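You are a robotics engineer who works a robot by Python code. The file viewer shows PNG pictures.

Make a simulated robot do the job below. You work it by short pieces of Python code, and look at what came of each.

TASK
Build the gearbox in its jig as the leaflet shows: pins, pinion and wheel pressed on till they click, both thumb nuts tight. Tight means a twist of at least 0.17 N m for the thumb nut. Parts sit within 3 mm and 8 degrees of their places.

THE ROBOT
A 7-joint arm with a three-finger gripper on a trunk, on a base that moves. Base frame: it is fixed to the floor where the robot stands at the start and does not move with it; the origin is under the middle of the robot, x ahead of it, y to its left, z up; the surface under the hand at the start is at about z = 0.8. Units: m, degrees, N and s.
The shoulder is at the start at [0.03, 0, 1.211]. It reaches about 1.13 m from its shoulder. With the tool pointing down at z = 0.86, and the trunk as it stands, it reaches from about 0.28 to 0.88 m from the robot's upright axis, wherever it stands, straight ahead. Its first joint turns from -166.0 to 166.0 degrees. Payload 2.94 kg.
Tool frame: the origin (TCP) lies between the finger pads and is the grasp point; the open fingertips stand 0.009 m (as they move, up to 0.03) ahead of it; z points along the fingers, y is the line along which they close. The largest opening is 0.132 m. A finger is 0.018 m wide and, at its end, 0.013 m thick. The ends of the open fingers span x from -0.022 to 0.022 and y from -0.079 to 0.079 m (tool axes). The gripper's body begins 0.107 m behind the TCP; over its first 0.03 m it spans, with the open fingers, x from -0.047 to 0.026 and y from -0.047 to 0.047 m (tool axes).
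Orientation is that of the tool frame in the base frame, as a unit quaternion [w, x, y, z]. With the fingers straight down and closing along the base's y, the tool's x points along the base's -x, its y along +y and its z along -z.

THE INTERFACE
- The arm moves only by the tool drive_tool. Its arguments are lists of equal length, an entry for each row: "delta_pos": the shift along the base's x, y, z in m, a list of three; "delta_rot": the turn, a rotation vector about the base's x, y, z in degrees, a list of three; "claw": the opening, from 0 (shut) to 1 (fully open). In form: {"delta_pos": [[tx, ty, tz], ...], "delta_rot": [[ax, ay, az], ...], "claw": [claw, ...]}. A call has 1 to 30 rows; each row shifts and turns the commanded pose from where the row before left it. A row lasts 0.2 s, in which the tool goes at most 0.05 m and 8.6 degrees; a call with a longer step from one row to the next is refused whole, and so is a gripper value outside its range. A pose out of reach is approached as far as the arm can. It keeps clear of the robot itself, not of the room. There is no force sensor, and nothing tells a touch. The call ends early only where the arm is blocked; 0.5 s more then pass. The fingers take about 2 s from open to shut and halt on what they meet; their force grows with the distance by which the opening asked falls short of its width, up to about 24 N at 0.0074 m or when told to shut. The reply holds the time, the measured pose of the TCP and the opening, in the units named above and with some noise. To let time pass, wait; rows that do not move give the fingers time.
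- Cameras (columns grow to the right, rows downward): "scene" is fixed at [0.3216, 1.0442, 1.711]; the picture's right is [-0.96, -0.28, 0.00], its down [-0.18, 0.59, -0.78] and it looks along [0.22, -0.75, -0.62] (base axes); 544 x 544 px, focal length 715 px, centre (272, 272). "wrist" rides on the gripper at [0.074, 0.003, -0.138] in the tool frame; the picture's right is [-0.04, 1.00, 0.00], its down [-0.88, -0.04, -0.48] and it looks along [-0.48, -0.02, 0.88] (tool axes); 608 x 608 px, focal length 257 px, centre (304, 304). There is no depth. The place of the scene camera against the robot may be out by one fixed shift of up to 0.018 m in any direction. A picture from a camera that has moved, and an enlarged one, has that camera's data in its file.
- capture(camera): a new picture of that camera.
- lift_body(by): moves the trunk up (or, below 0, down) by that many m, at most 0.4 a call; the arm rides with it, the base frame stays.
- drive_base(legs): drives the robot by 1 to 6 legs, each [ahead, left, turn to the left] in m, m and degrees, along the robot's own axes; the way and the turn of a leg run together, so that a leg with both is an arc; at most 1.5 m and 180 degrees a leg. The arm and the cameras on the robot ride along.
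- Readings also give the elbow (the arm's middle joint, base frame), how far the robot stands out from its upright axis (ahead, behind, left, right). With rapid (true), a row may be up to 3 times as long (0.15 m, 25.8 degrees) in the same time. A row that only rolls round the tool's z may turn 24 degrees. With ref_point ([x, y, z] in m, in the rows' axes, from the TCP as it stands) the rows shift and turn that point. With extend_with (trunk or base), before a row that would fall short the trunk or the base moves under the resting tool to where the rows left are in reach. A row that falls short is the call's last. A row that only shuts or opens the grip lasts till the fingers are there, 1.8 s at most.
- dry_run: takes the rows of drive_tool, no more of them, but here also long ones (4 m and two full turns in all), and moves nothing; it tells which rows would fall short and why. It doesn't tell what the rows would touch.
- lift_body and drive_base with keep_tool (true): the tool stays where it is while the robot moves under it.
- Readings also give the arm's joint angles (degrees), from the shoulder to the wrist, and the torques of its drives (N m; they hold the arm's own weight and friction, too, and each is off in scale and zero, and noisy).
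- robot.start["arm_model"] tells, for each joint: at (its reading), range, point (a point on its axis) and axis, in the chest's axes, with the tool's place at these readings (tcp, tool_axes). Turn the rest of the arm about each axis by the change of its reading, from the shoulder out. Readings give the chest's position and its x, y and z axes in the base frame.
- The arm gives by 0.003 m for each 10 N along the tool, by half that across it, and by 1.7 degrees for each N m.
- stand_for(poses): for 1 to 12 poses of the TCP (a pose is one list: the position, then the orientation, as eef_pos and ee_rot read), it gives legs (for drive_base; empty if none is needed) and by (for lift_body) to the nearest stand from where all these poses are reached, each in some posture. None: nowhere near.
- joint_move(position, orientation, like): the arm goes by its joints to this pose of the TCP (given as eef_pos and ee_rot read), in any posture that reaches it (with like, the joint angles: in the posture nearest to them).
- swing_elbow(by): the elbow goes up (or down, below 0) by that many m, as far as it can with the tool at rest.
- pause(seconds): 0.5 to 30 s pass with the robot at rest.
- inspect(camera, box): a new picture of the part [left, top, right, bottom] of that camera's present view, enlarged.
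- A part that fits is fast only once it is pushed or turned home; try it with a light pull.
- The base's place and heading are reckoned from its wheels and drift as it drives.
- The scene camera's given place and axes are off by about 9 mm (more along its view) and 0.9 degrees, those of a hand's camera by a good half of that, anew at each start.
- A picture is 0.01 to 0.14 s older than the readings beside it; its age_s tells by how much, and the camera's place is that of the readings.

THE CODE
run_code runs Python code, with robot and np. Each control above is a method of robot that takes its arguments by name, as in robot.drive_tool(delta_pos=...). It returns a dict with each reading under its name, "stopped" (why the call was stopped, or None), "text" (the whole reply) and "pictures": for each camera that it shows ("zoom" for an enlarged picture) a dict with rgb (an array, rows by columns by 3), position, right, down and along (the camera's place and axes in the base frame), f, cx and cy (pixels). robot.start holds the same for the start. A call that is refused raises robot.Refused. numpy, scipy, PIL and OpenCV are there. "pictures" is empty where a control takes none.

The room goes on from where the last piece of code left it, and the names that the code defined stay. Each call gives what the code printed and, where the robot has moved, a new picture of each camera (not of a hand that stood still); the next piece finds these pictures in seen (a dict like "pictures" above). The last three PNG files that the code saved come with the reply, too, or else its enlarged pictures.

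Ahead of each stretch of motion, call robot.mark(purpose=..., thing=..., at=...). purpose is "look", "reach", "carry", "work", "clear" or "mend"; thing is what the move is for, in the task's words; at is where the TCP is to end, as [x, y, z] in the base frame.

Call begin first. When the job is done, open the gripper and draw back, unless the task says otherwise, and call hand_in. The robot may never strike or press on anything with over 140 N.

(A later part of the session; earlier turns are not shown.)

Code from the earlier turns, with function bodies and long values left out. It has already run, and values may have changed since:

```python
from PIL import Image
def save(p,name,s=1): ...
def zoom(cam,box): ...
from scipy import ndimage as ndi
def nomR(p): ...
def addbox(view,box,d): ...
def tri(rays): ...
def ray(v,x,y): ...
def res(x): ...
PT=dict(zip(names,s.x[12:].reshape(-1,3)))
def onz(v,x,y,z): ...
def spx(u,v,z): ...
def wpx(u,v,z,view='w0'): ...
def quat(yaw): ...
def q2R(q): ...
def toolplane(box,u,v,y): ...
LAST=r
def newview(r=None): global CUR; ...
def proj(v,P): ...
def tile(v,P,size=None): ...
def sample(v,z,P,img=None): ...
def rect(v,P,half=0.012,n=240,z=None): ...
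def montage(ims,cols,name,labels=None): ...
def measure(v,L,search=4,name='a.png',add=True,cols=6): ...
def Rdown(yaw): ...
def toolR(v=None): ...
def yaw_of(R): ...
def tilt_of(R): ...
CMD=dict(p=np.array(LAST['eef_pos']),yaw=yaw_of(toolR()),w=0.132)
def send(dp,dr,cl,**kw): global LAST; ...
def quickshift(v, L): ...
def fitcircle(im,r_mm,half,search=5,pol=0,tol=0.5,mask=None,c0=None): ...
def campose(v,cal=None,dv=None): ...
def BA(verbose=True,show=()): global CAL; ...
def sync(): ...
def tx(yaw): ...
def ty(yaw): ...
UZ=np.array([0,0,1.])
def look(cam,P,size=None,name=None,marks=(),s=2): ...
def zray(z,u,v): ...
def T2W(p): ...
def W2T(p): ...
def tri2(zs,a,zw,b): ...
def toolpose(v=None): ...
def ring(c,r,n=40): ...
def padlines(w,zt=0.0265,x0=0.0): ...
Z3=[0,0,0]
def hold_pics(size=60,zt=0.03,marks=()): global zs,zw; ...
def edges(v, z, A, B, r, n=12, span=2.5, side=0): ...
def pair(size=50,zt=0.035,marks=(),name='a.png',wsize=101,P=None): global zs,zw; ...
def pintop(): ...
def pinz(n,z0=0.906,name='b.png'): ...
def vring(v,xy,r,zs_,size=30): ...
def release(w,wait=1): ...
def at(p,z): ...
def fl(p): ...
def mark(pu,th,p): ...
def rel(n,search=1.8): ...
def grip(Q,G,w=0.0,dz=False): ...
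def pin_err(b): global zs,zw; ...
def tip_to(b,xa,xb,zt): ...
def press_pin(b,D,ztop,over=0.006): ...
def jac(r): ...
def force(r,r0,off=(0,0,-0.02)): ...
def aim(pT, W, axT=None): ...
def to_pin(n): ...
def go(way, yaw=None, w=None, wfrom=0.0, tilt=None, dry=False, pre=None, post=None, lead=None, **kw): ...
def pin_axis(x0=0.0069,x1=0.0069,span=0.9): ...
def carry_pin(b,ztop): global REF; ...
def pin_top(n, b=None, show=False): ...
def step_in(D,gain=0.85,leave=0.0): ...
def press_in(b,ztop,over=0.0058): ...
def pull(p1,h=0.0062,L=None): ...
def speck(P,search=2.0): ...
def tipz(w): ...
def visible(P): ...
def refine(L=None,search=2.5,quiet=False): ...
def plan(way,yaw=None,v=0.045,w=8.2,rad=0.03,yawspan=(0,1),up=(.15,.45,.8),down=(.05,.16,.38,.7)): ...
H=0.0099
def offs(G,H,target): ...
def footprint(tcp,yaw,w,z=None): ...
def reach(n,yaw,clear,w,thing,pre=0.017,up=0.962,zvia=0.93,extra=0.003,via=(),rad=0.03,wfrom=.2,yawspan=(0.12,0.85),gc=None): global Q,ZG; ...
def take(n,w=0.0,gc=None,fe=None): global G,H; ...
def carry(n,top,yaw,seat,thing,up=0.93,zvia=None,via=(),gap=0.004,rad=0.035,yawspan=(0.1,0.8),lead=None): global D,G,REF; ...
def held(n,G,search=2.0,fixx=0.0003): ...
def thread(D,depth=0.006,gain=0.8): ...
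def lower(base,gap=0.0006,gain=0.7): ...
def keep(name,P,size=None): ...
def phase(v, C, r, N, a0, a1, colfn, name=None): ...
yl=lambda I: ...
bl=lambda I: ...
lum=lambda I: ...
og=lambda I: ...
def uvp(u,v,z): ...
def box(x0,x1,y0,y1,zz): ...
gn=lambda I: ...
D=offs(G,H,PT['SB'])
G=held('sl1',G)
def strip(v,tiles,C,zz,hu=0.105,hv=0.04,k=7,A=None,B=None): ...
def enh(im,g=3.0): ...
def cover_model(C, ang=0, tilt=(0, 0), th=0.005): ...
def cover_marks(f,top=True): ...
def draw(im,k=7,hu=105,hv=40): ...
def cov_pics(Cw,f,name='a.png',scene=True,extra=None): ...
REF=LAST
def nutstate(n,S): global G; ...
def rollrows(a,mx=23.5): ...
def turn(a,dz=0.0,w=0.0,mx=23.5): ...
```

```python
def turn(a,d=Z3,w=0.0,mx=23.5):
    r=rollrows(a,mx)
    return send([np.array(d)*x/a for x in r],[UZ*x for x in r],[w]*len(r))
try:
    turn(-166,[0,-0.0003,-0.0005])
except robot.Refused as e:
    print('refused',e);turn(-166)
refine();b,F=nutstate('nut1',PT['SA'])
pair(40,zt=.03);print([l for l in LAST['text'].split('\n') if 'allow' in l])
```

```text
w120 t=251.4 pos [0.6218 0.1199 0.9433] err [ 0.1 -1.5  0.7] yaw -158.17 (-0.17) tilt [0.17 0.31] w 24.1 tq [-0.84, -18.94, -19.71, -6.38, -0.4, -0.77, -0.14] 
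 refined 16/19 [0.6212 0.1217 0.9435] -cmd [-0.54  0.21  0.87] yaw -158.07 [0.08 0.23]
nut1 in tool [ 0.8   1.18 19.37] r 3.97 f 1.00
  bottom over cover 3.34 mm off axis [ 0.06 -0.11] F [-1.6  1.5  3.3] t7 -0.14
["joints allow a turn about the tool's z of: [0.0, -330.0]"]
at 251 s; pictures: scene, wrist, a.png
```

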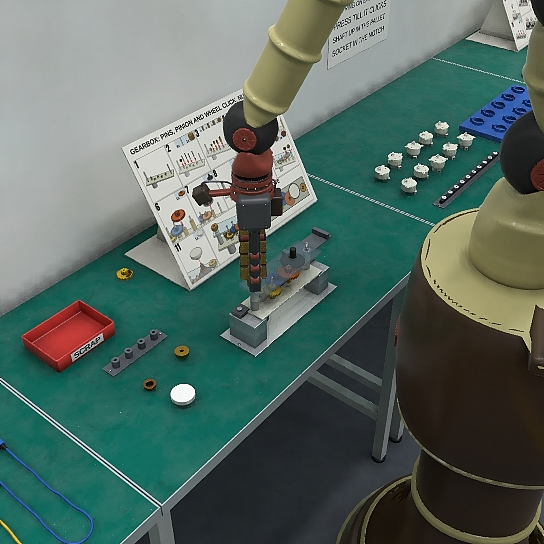

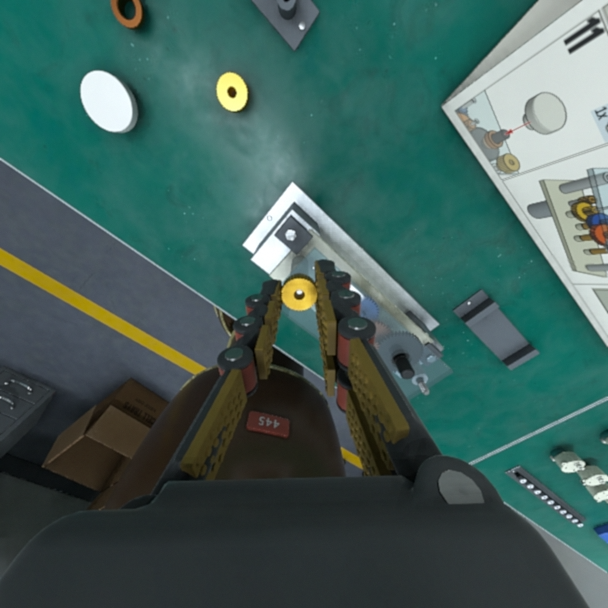

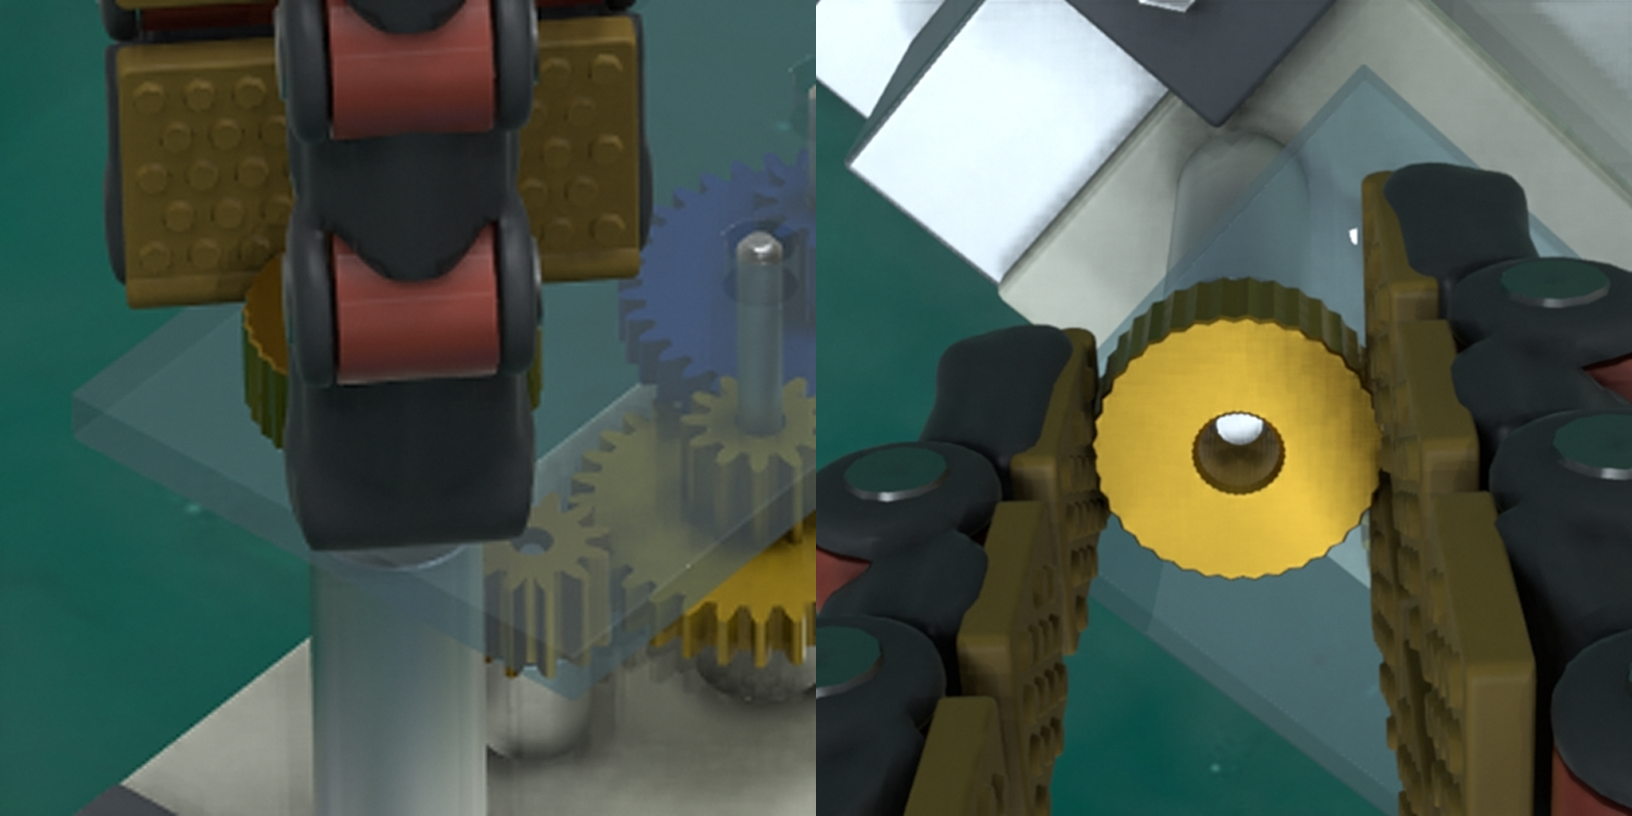

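```python
def back(a,w=0.032,d=Z3):
    r=rollrows(a)
    return send([Z3]+[np.array(d)*x/a for x in r]+[Z3],[Z3]+[UZ*x for x in r]+[Z3],[w]*(len(r)+1)+[0.0])
back(326,d=[0,0,0.0004]);REF=LAST
turn(-326,[0,0,-0.0009]);refine();b,F=nutstate('nut1',PT['SA'])
back(326);REF=LAST
turn(-326,[0,0,-0.0009]);refine();b,F=nutstate('nut1',PT['SA'])
pair(40,zt=.03)
```

```text
w121 t=256.5 pos [0.6218 0.1203 0.9431] err [ 0.1 -1.1  0.1] yaw 168.17 (+0.17) tilt [-0.23  0.13] w 24.1 tq [-1.68, -18.88, -20.0, -6.61, -0.09, -0.3, -0.1] 
w122 t=260.1 pos [0.6216 0.121  0.9415] err [-0.1 -0.4 -0.6] yaw -158.26 (-0.26) tilt [-0.27  0.46] w 24.1 tq [-2.53, -18.86, -20.97, -7.89, 0.24, -1.17, -0.22] 
 refined 17/19 [0.621  0.1219 0.9424] -cmd [-0.75  0.42  0.26] yaw -158.05 [-0.3   0.32]
nut1 in tool [ 0.8   1.29 19.56] r 3.98 f 1.00
  bottom over cover 2.05 mm off axis [-0.13 -0.14] F [-2.7 -2.6  1.9] t7 -0.22
w123 t=265.2 pos [0.6223 0.1201 0.9403] err [ 0.6 -1.3 -1.8] yaw 168.20 (+0.20) tilt [-0.14 -0.19] w 24.1 tq [0.78, -19.79, -20.19, -6.24, -0.46, -0.23, -0.17] 
w124 t=268.8 pos [0.621  0.1212 0.9401] err [-0.7 -0.2 -1.1] yaw -157.88 (+0.12) tilt [-0.13 -0.11] w 24.1 tq [-0.4, -18.38, -19.69, -6.73, -0.17, -0.51, -0.17] 
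 refined 17/19 [0.6208 0.1218 0.9403] -cmd [-0.9   0.35 -0.96] yaw -157.81 [-0.09 -0.09]
nut1 in tool [ 0.8   1.3  18.31] r 4.02 f 1.00
  bottom over cover 1.18 mm off axis [-0.14 -0.14] F [-1.  -2.7  2.9] t7 -0.17
at 269 s; pictures: scene, wrist, a.png
```

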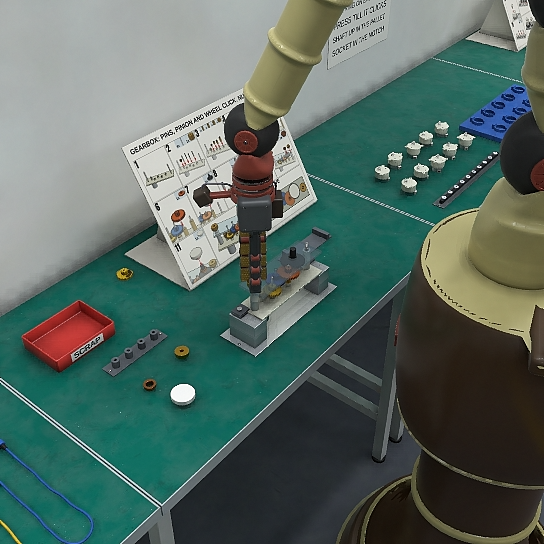

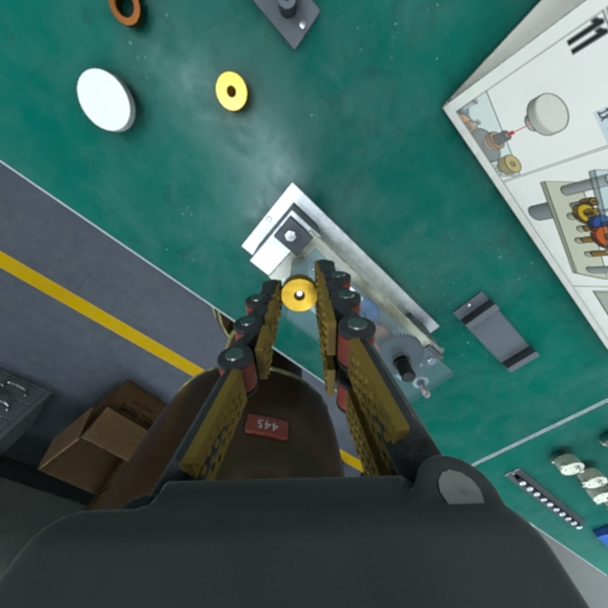

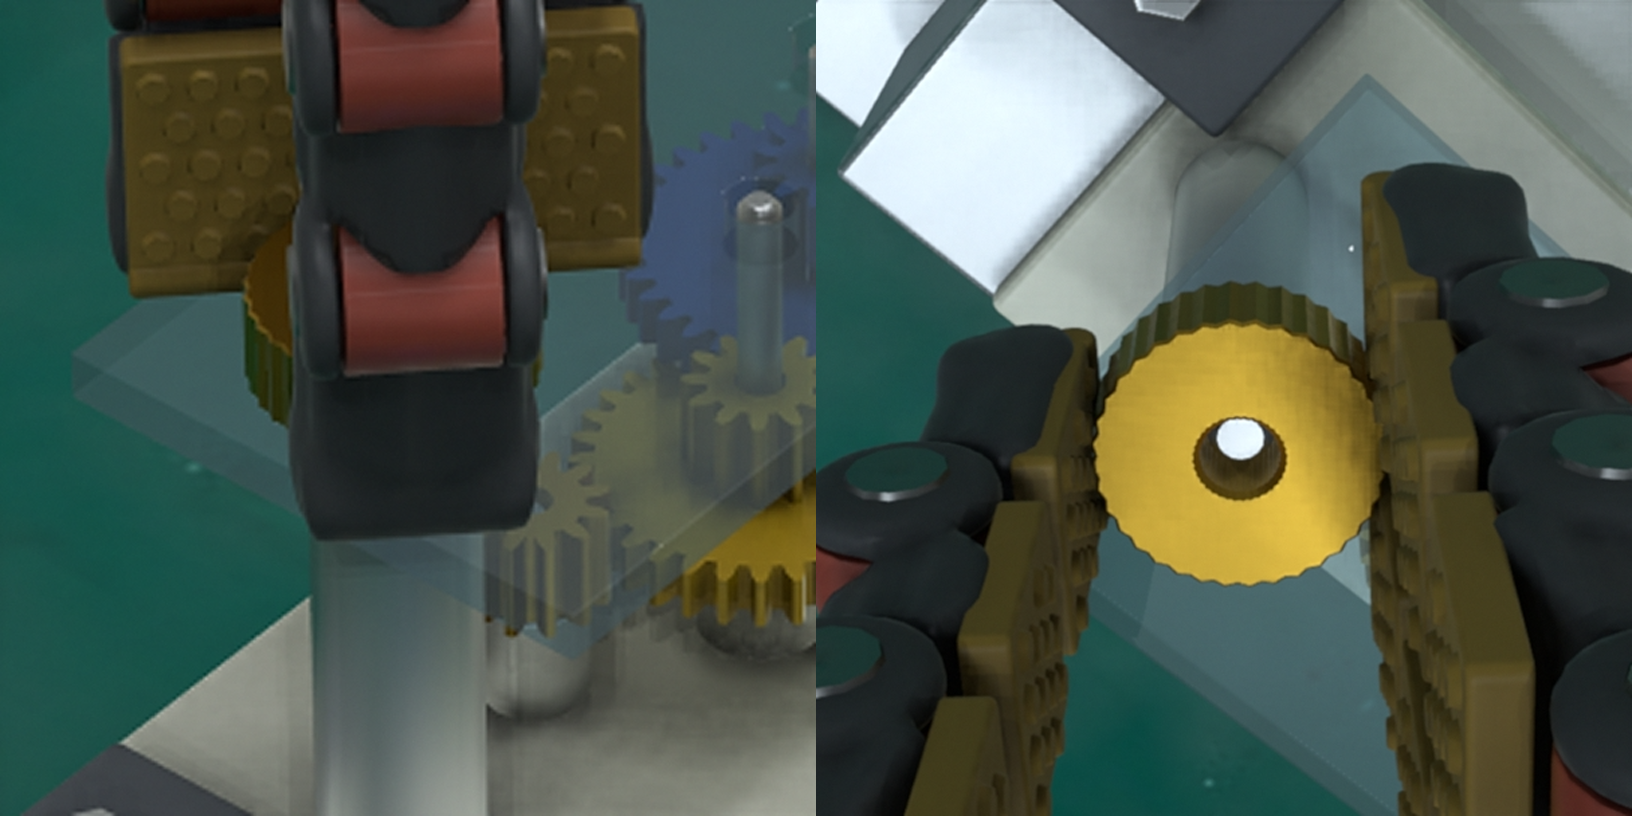

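```python
def back(a,w=0.032,d=Z3,wc=0.0):
    r=rollrows(a)
    return send([Z3]+[np.array(d)*x/a for x in r]+[Z3],[Z3]+[UZ*x for x in r]+[Z3],[w]*(len(r)+1)+[wc])
WH=0.0206;TOT=978
back(326,d=[0,0,0.0003],wc=WH);REF=LAST
for a in (200,126):
    turn(-a,[0,0,-a/360000],w=WH);TOT+=a;refine();b,F=nutstate('nut1',PT['SA'])
    if LAST['joint torques'][6]>0.02: break
print(TOT);pair(40,zt=.03)
```

```text
w125 t=274.4 pos [0.6233 0.1207 0.9412] err [ 1.6 -0.7 -0.3] yaw 167.82 (-0.18) tilt [-0.11 -0.02] w 24.1 tq [-2.55, -19.51, -20.31, -6.54, 0.11, -0.08, -0.21] 
w126 t=277.0 pos [0.6212 0.1208 0.9386] err [-0.5 -0.6 -2.4] yaw -32.26 (-0.26) tilt [-0.1  -0.16] w 24.1 tq [-2.34, -18.46, -19.31, -6.62, 0.38, -0.51, -0.18] 
 refined 20/22 [0.622  0.1197 0.9398] -cmd [ 0.3  -1.78 -1.22] yaw -32.32 [-0.16 -0.05]
nut1 in tool [ 0.8   1.25 16.82] r 3.90 f 0.81
  bottom over cover 2.14 mm off axis [-0.19  0.1 ] F [-1.4 -0.9  4. ] t7 -0.18
w127 t=278.9 pos [0.6225 0.1205 0.94  ] err [ 0.8 -0.9 -0.6] yaw -157.96 (+0.04) tilt [0.07 0.03] w 24.1 tq [-0.74, -18.69, -19.78, -6.74, -0.27, -0.4, -0.18] 
 refined 16/19 [0.6215 0.1219 0.9393] -cmd [-0.21  0.44 -1.29] yaw -157.95 [0.   0.13]
nut1 in tool [ 0.8   1.25 17.03] r 3.94 f 1.00
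  bottom over cover 1.51 mm off axis [0.46 0.03] F [-1.5  3.6  2.7] t7 -0.18
1304
at 279 s; pictures: scene, wrist, a.png
```

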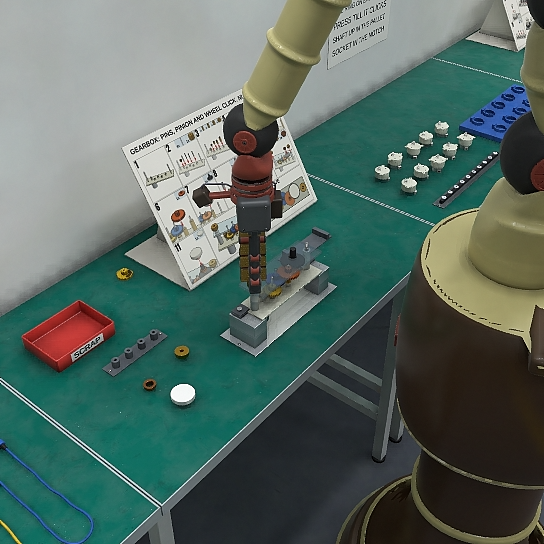

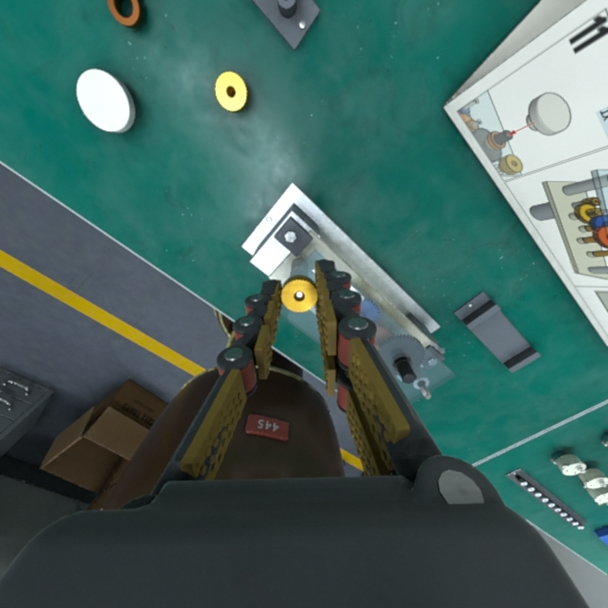

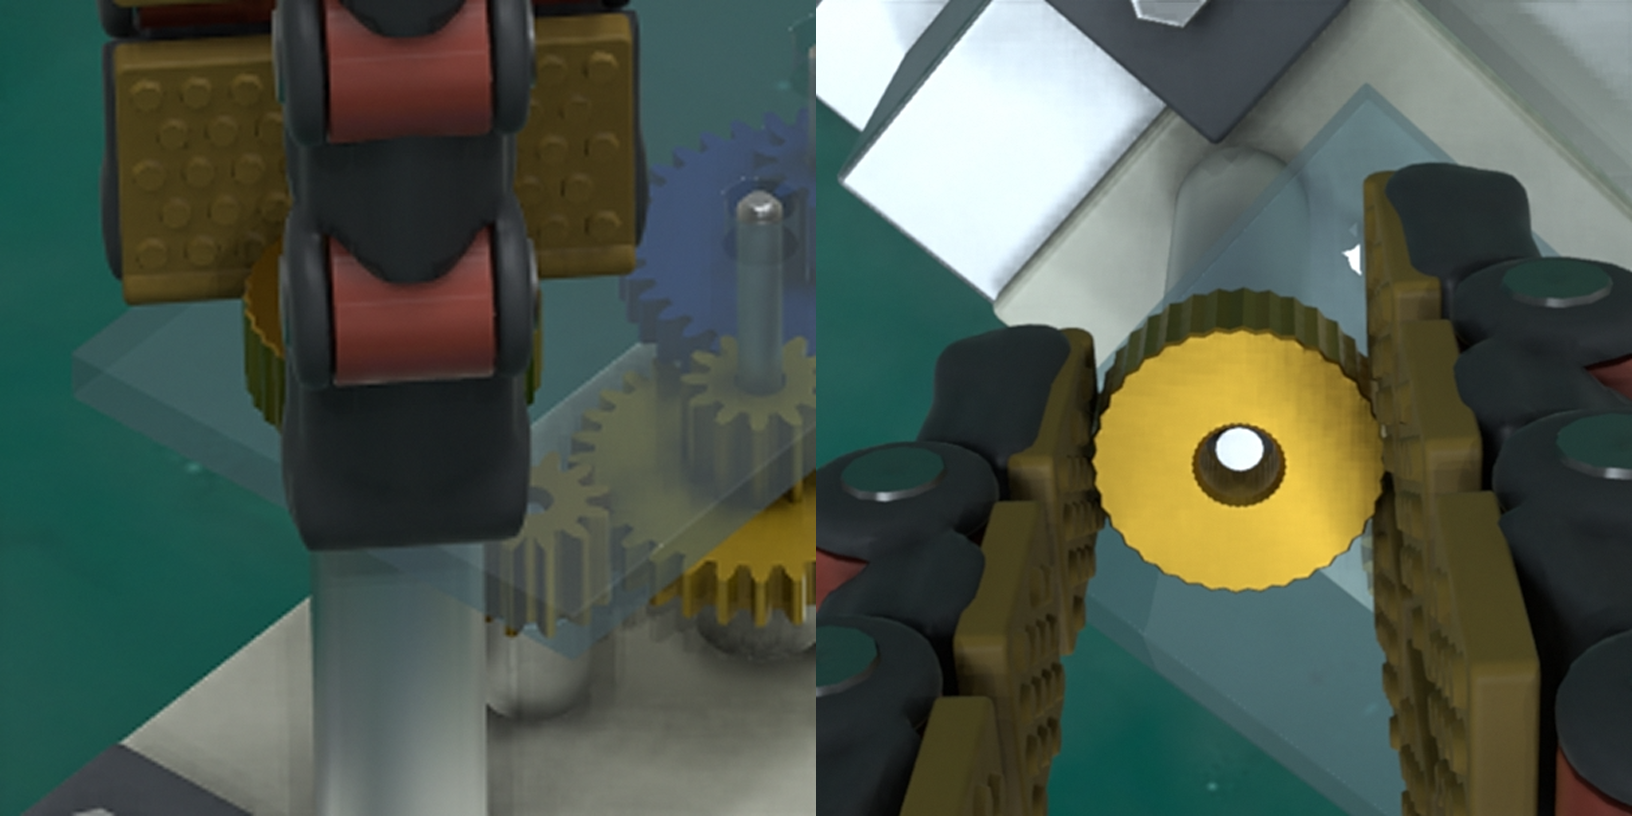

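```python
def nuttop(S):
    # nut's top face over the stud's top, from the parallax of the two circles
    P=PT[S];im=rect(CUR,P,.009,300);a=fitcircle(im,2.0,.009,1.2,0,tol=.25);c=campose(CUR)[0]
    A=P+[a['dx'],a['dy'],0];e=at(A-c,0);L=np.linalg.norm(e);e/=L
    P2=A+e*0.0016;im2=rect(CUR,P2,.016,400);b=fitcircle(im2,12.35*1.02,.016,2.0,0,tol=.5,mask=None);B=P2+[b['dx'],b['dy'],0]
    im3=rect(CUR,P2,.009,300);g=fitcircle(im3,4.05,.009,2.0,0,tol=.3);Bh=P2+[g['dx'],g['dy'],0]
    hs=[]
    for X in(B,Bh):
        s=(X-A)@e;hs.append((c[2]-P[2])*s/(L+s)*1e3)
    print('  nut top over stud top: rim %.2f hole %.2f'%tuple(hs),'r %.2f %.2f %.2f'%(a['r'],b['r'],g['r']));return hs[1]
nuttop('SA')
back(326,d=[0,0,0.0008],wc=WH);REF=LAST
for a in (130,100,96):
    turn(-a,[0,0,-a/360000],w=WH);TOT+=a;refine();nuttop('SA');print(force(LAST,REF))
    if LAST['joint torques'][6]>0.0: break
print(TOT);pair(40,zt=.03)
```

```text
nut top over stud top: rim 3.05 hole 3.08 r 2.04 12.47 4.03
w128 t=283.8 pos [0.6226 0.1202 0.9405] err [ 0.9 -1.2 -0.9] yaw 168.16 (+0.16) tilt [0.21 0.16] w 24.1 tq [-2.04, -18.99, -19.58, -6.31, -0.11, -0.21, -0.1] 
w129 t=285.8 pos [0.6216 0.1199 0.9389] err [-0.1 -1.5 -2.2] yaw 37.67 (-0.33) tilt [-0.18 -0.14] w 24.1 tq [-2.01, -19.49, -20.63, -6.65, 0.1, -0.04, -0.09] 
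 refined 19/19 [0.6234 0.1204 0.9395] -cmd [ 1.67 -1.   -1.56] yaw 37.87 [-0.11 -0.09]
  nut top over stud top: rim 2.46 hole 2.99 r 2.01 12.56 3.95
[ 0.6 -0.7 -2.6]
w130 t=287.6 pos [0.6215 0.1197 0.9388] err [-0.2 -1.7 -2. ] yaw -61.93 (+0.07) tilt [-0.14 -0.11] w 24.1 tq [-0.45, -19.48, -19.96, -7.14, -0.01, -0.74, -0.05] 
 refined 20/22 [0.6212 0.1203 0.9397] -cmd [-0.54 -1.17 -1.08] yaw -61.94 [-0.14 -0.05]
  nut top over stud top: rim 2.59 hole 3.03 r 2.01 12.52 3.93
[-1.9  1.4  0.9]
w131 t=289.3 pos [0.6206 0.1202 0.9387] err [-1.1 -1.2 -1.8] yaw -158.20 (-0.20) tilt [-0.19  0.26] w 24.1 tq [-0.52, -18.66, -19.99, -6.59, -0.02, -0.31, -0.33] 
 refined 17/19 [0.6213 0.1219 0.9396] -cmd [-0.39  0.5  -0.94] yaw -158.05 [-0.16  0.27]
  nut top over stud top: rim 2.68 hole 2.68 r 2.04 12.42 4.02
[-0.6  1.4  0.2]
1630
at 289 s; pictures: scene, wrist, a.png
```

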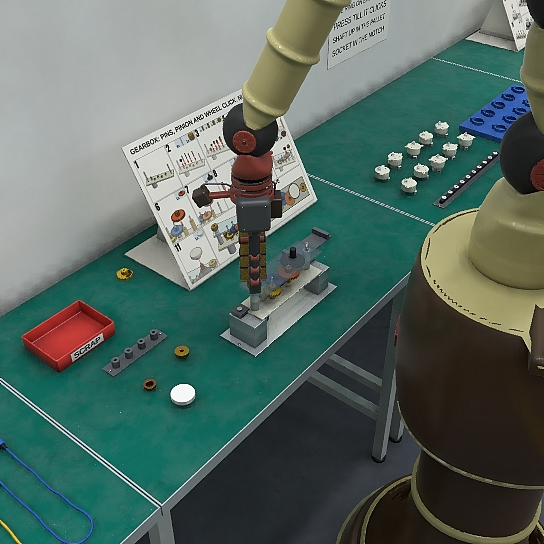

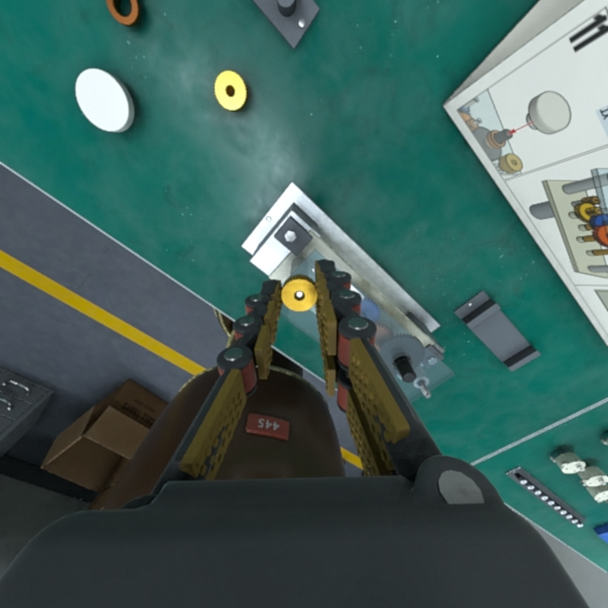

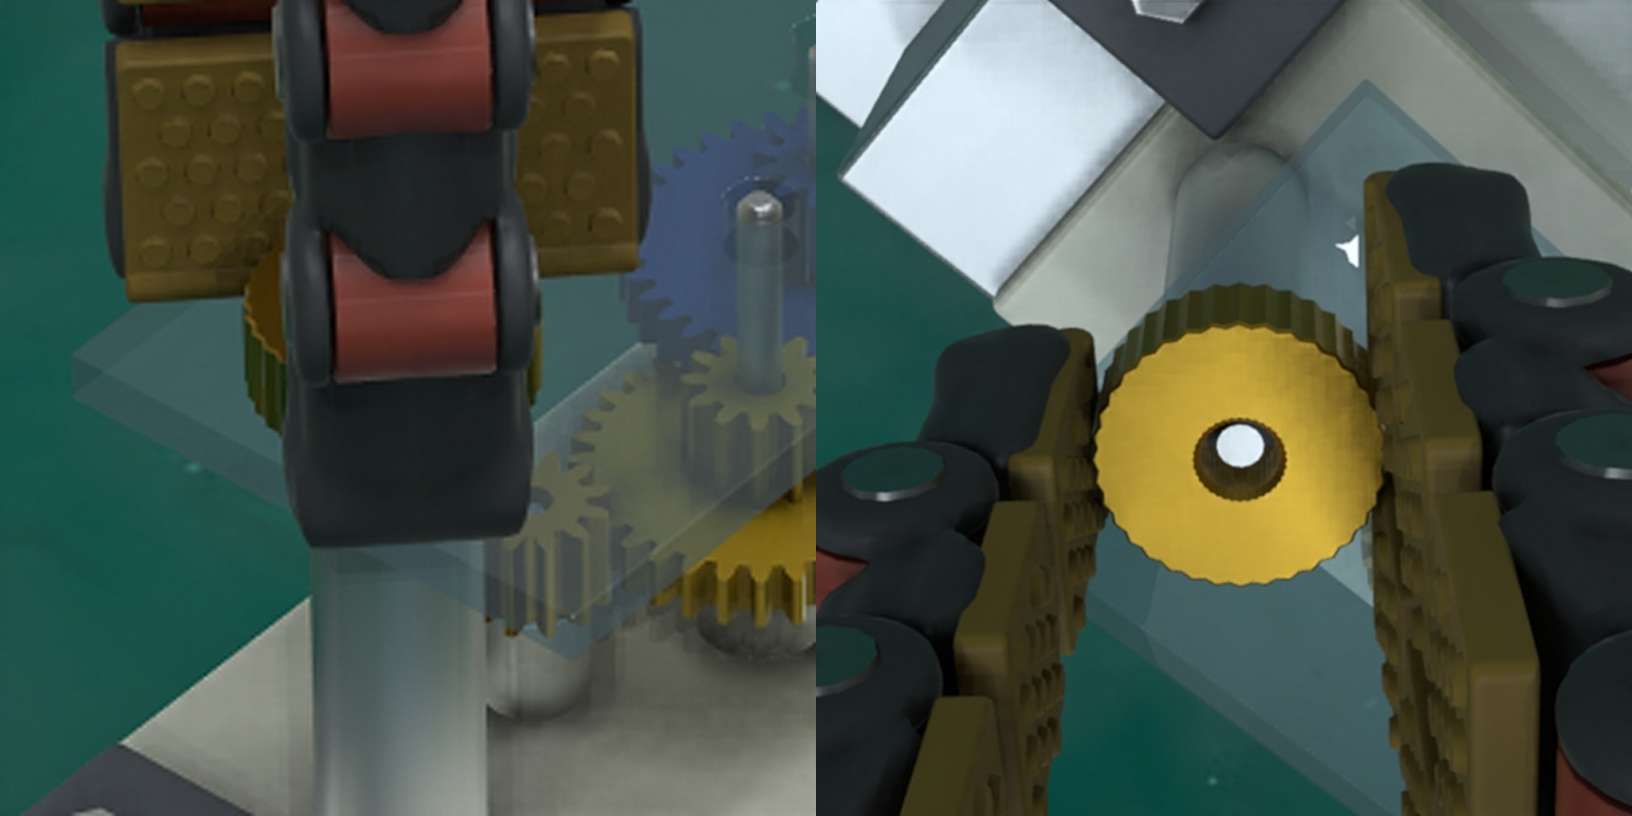

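```python
def knurl(S,N=36):
    C=at(PT[S],PT[S][2]+0.0026);im=rect(CUR,C,.016,400);b=fitcircle(im,12.4,.016,2.0,0,tol=.5);C=C+[b['dx'],b['dy'],0]
    z=tile(CUR,C,101);y=CMD['yaw'];out=[]
    for N in (32,34,36,38,40,42):
        th=np.radians(y+np.linspace(-50,50,400));P=C+np.linspace(12.25,12.6,4)[:,None,None]*1e-3*np.stack([np.cos(th),np.sin(th),0*th],1)[None]
        I=yl(sample(CUR,z,P).astype(float)).mean(0);I=(I-ndi.gaussian_filter1d(I,30))*np.hanning(400);c=(I*np.exp(1j*N*th)).mean();out.append((abs(c),N,np.degrees(np.angle(c))/N))
    s,N,a=max(out);print('  knurl N %d phase %.1f strength %.1f'%(N,a,s),'yaw %.1f'%yaw_of(toolpose()[1]));return a
knurl('SA')
back(326,d=[0,0,0.0005],wc=0.0);REF=LAST;refine();knurl('SA')
r=np.r_[-6,-12,-15,-15,-15,-15,-12,-7,-3,-1.5,-1,-1]
send([[0,0,-0.0002/len(r)]]*len(r),[UZ*x for x in r],[0]*len(r));refine();knurl('SA');nuttop('SA')
pair(40,zt=.03)
```

```text
knurl N 36 phase -0.5 strength 8.4 yaw -158.0
w132 t=294.4 pos [0.6203 0.1204 0.9386] err [-1.4 -1.  -2.4] yaw 168.02 (+0.02) tilt [-0.29  0.16] w 24.1 tq [-1.27, -19.23, -19.87, -6.28, 0.02, -0.24, -0.15] 
 refined 17/20 [0.6214 0.1226 0.9394] -cmd [-0.28  1.14 -1.63] yaw 168.09 [-0.38  0.23]
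  knurl N 36 phase -0.9 strength 6.9 yaw 168.1
w133 t=297.0 pos [0.6209 0.1197 0.9388] err [-0.8 -1.7 -2. ] yaw 64.81 (+0.31) tilt [-0.32  0.08] w 23.7 tq [-2.36, -19.58, -20.39, -6.24, 0.36, 0.03, -0.2] 
 refined 17/18 [0.6236 0.1213 0.9396] -cmd [ 1.87 -0.19 -1.23] yaw 64.89 [-0.24  0.11]
  knurl N 36 phase -2.4 strength 8.3 yaw 64.9
  nut top over stud top: rim 2.70 hole 2.67 r 2.04 12.42 4.02
at 297 s; pictures: scene, wrist, a.png
```

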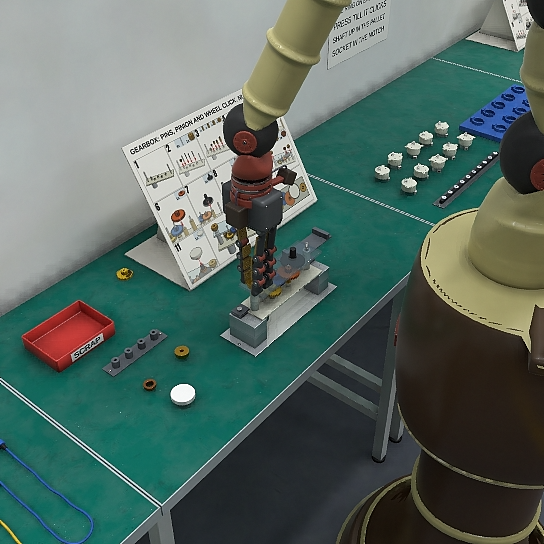

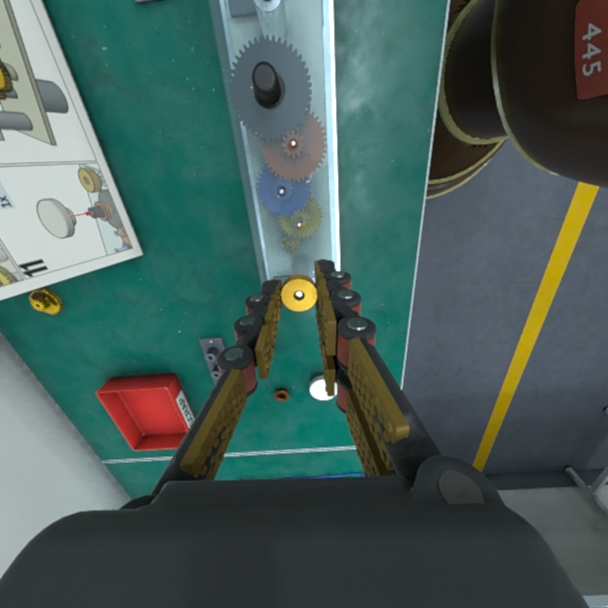

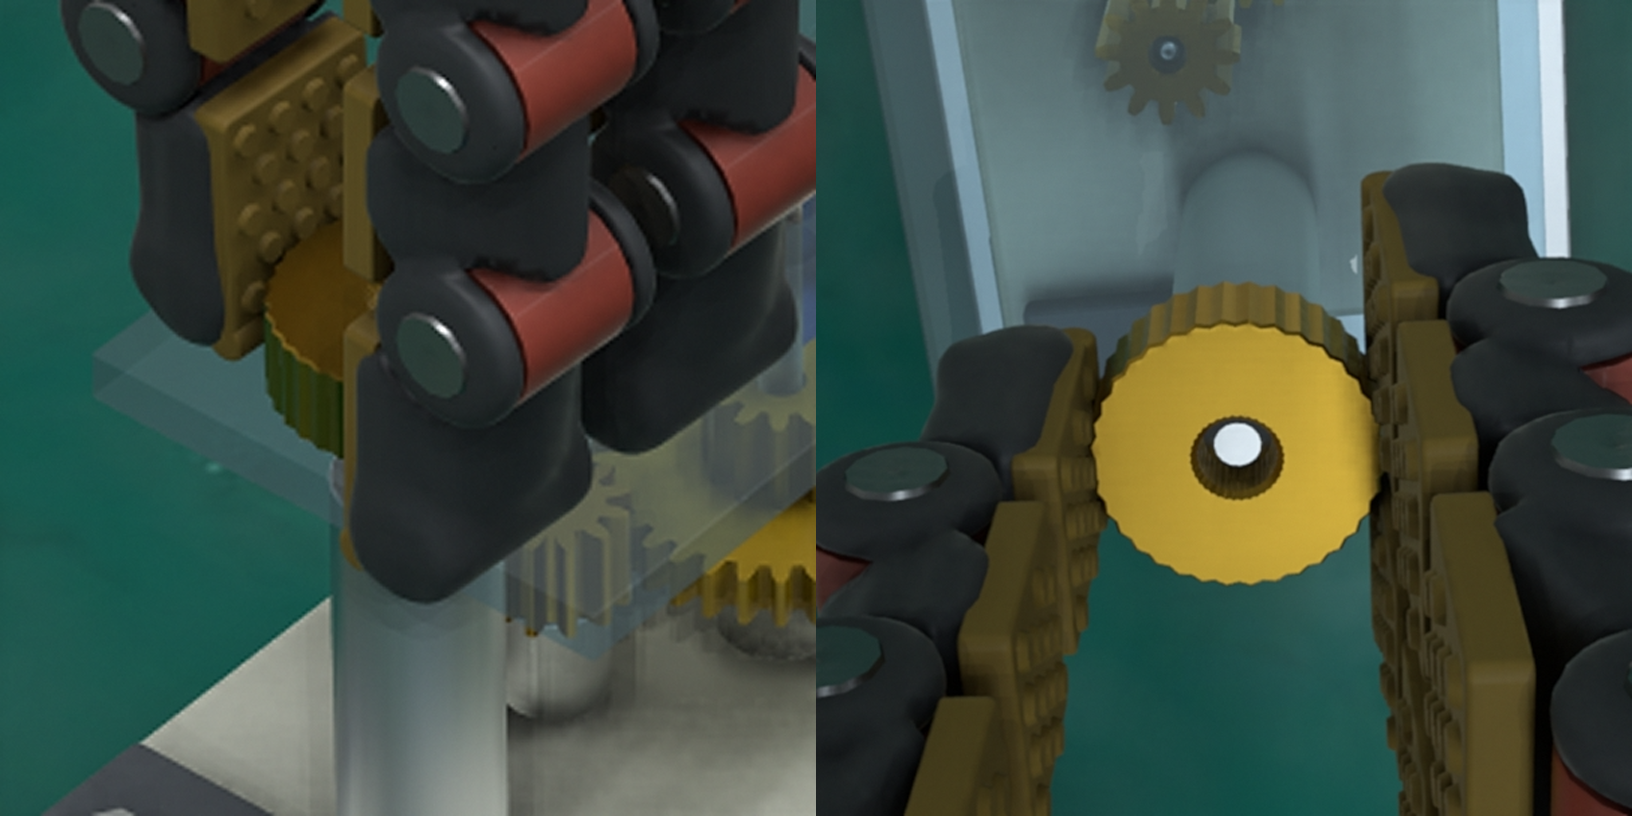

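```python
z0=tile(CUR,PT['SA'],50)['rgb'].copy()
send([Z3,Z3],[-2*UZ,-2*UZ],[0,0]);refine();knurl('SA');nuttop('SA')
z1=tile(CUR,PT['SA'],50)['rgb'].copy()
Image.fromarray(np.hstack([z0,z1])).save('a.png')
```

```text
w134 t=297.6 pos [0.6219 0.1191 0.9395] err [ 0.2 -2.3 -1.3] yaw 61.08 (+0.58) tilt [-0.1   0.15] w 23.7 tq [-2.06, -19.65, -19.16, -5.27, 0.49, 0.27, 0.06] 
 refined 17/17 [0.6236 0.121  0.9397] -cmd [ 1.92 -0.46 -1.18] yaw 61.25 [-0.11  0.16]
  knurl N 36 phase -2.4 strength 8.6 yaw 61.2
  nut top over stud top: rim 2.71 hole 2.69 r 2.04 12.42 4.02
at 298 s; pictures: scene, wrist, a.png
```

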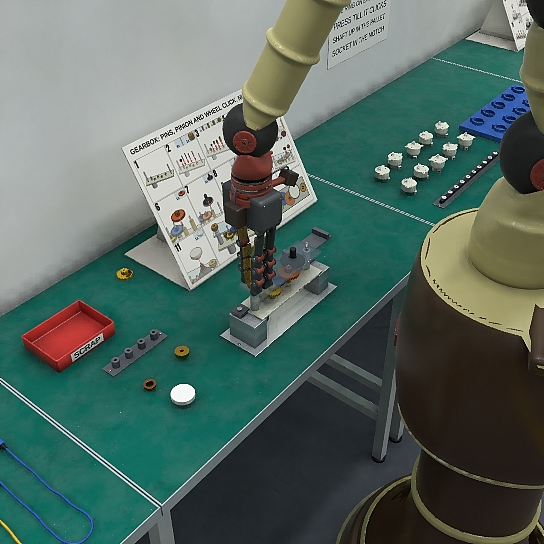

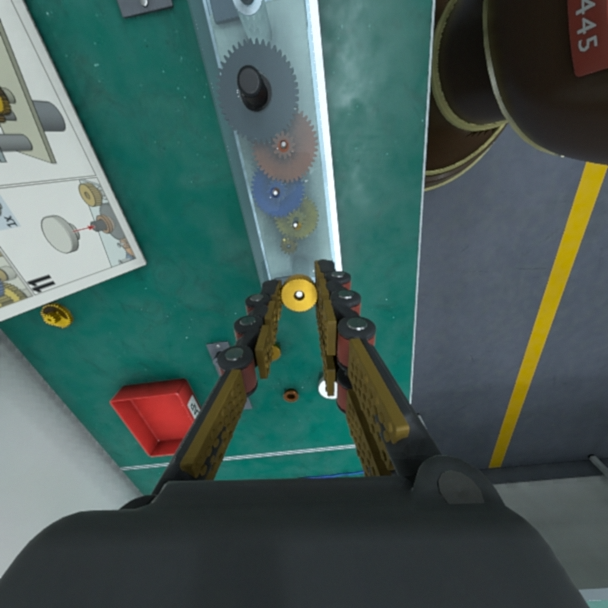

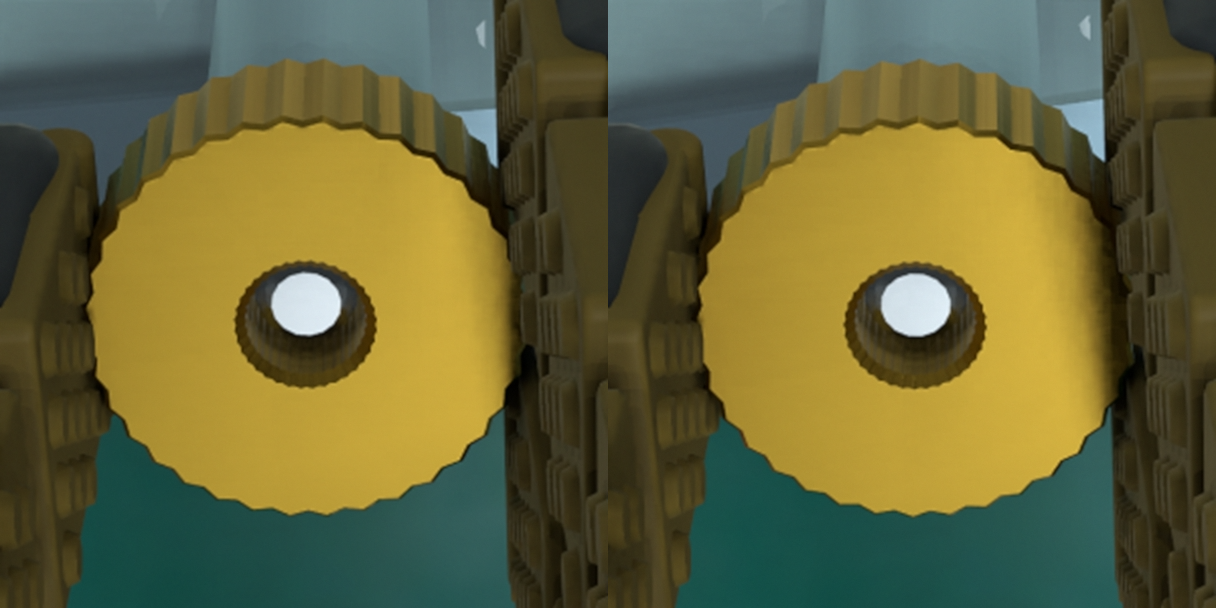

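```python
reach('nut2',112,0.0058,0.037,'thumb nut',pre=0.033,up=0.972,zvia=0.925,extra=0.004,gc=np.array([0.0008,0.0012,0]),wfrom=.3,yawspan=(0.15,0.8))
z=look('scene',at(PT['SA'],0.91),40,'b.png',[ring(at(PT['SA'],0.9214),.0125)],s=1.5)
```

```text
w135 t=301.3 pos [0.7291 0.2182 0.8368] err [ 1.3  0.2 -1.7] yaw 112.18 (+0.18) tilt [-0.2   0.23] w 37.0 tq [-1.1, -28.62, -21.58, -6.12, -0.03, -0.24, -0.12] 
 refined 14/17 [0.7299 0.2195 0.8366] -cmd [ 2.13  1.47 -1.93] yaw 112.16 [-0.22  0.2 ]
nut2 in tool [ 1.15  3.59 21.54]
at 301 s; pictures: scene, wrist, a.png, b.png
```

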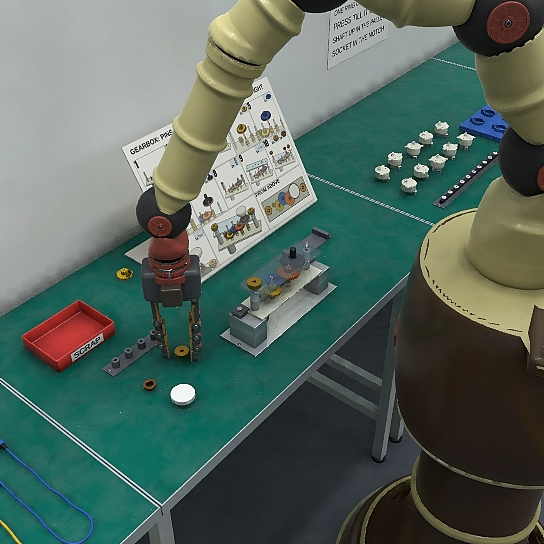

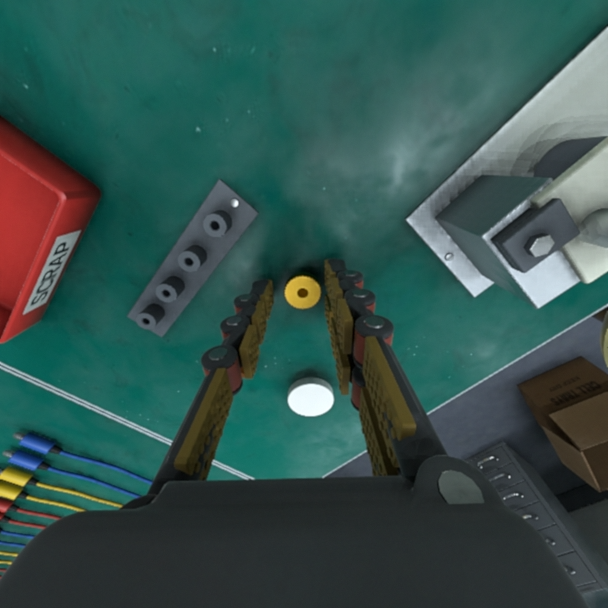

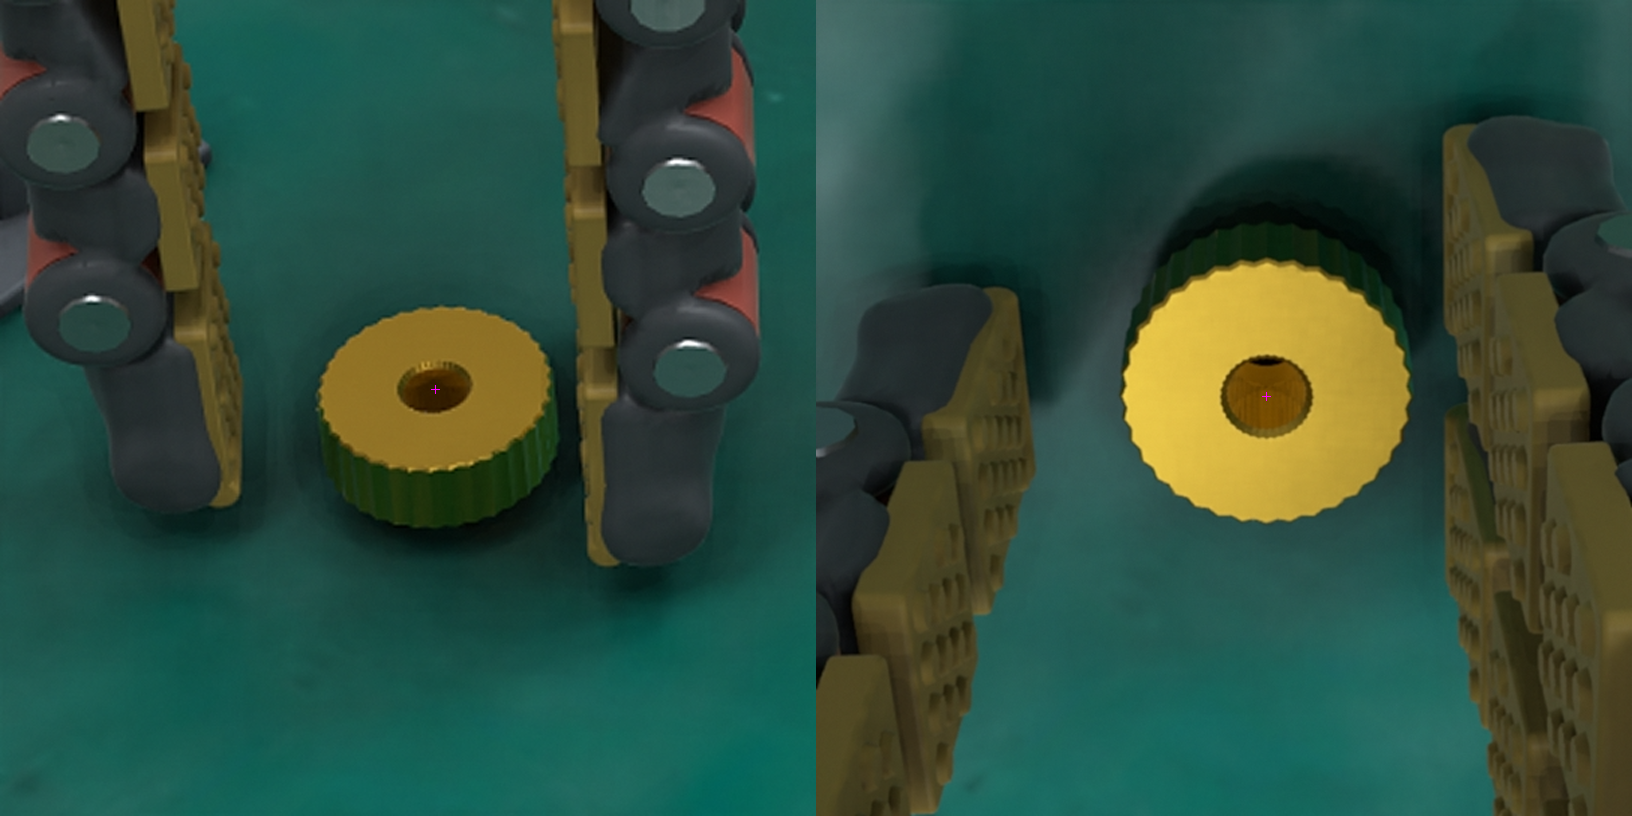

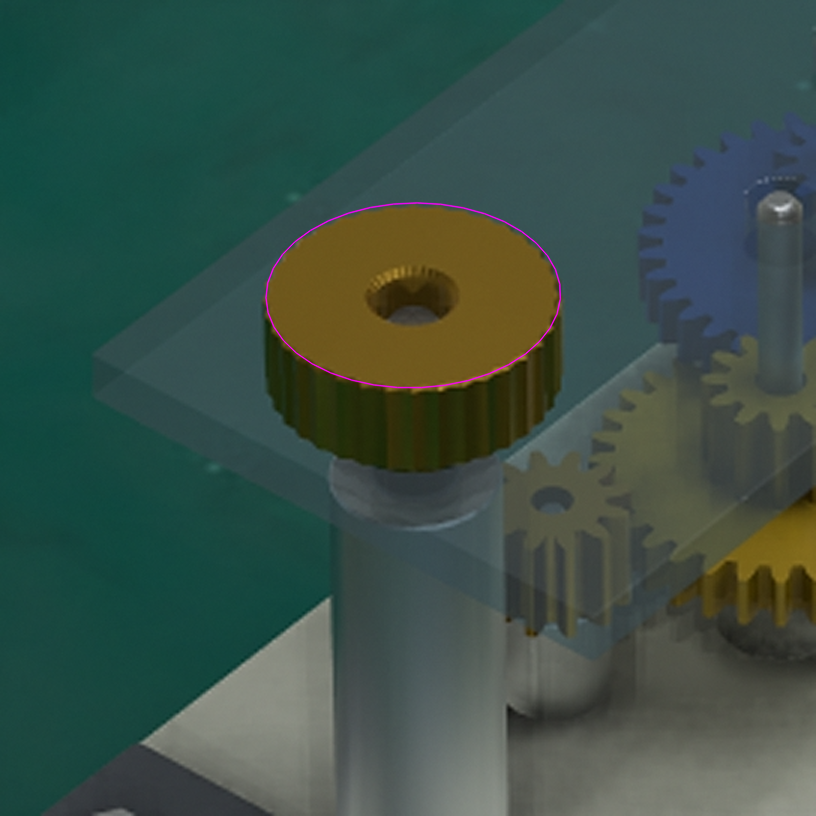

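```python
take('nut2',gc=np.array([0.0008,0.0012,0]),fe=(3.9,1))
```

```text
corr [-2.0878 -1.2318 -2.0786]
w136 t=302.6 pos [0.7267 0.2168 0.8336] err [ 1.   0.  -2.8] yaw 112.09 (+0.09) tilt [-0.32  0.2 ] w 24.0 tq [-1.24, -28.53, -21.76, -6.09, -0.01, -0.14, -0.09] 
 refined 14/15 [0.7275 0.2181 0.8344] -cmd [ 1.78  1.32 -2.07] yaw 112.15 [-0.28  0.22]
nut2 in tool [ 0.8   1.23 19.18] r 3.97 f 1.00
at 303 s; pictures: scene, wrist, c.png
```

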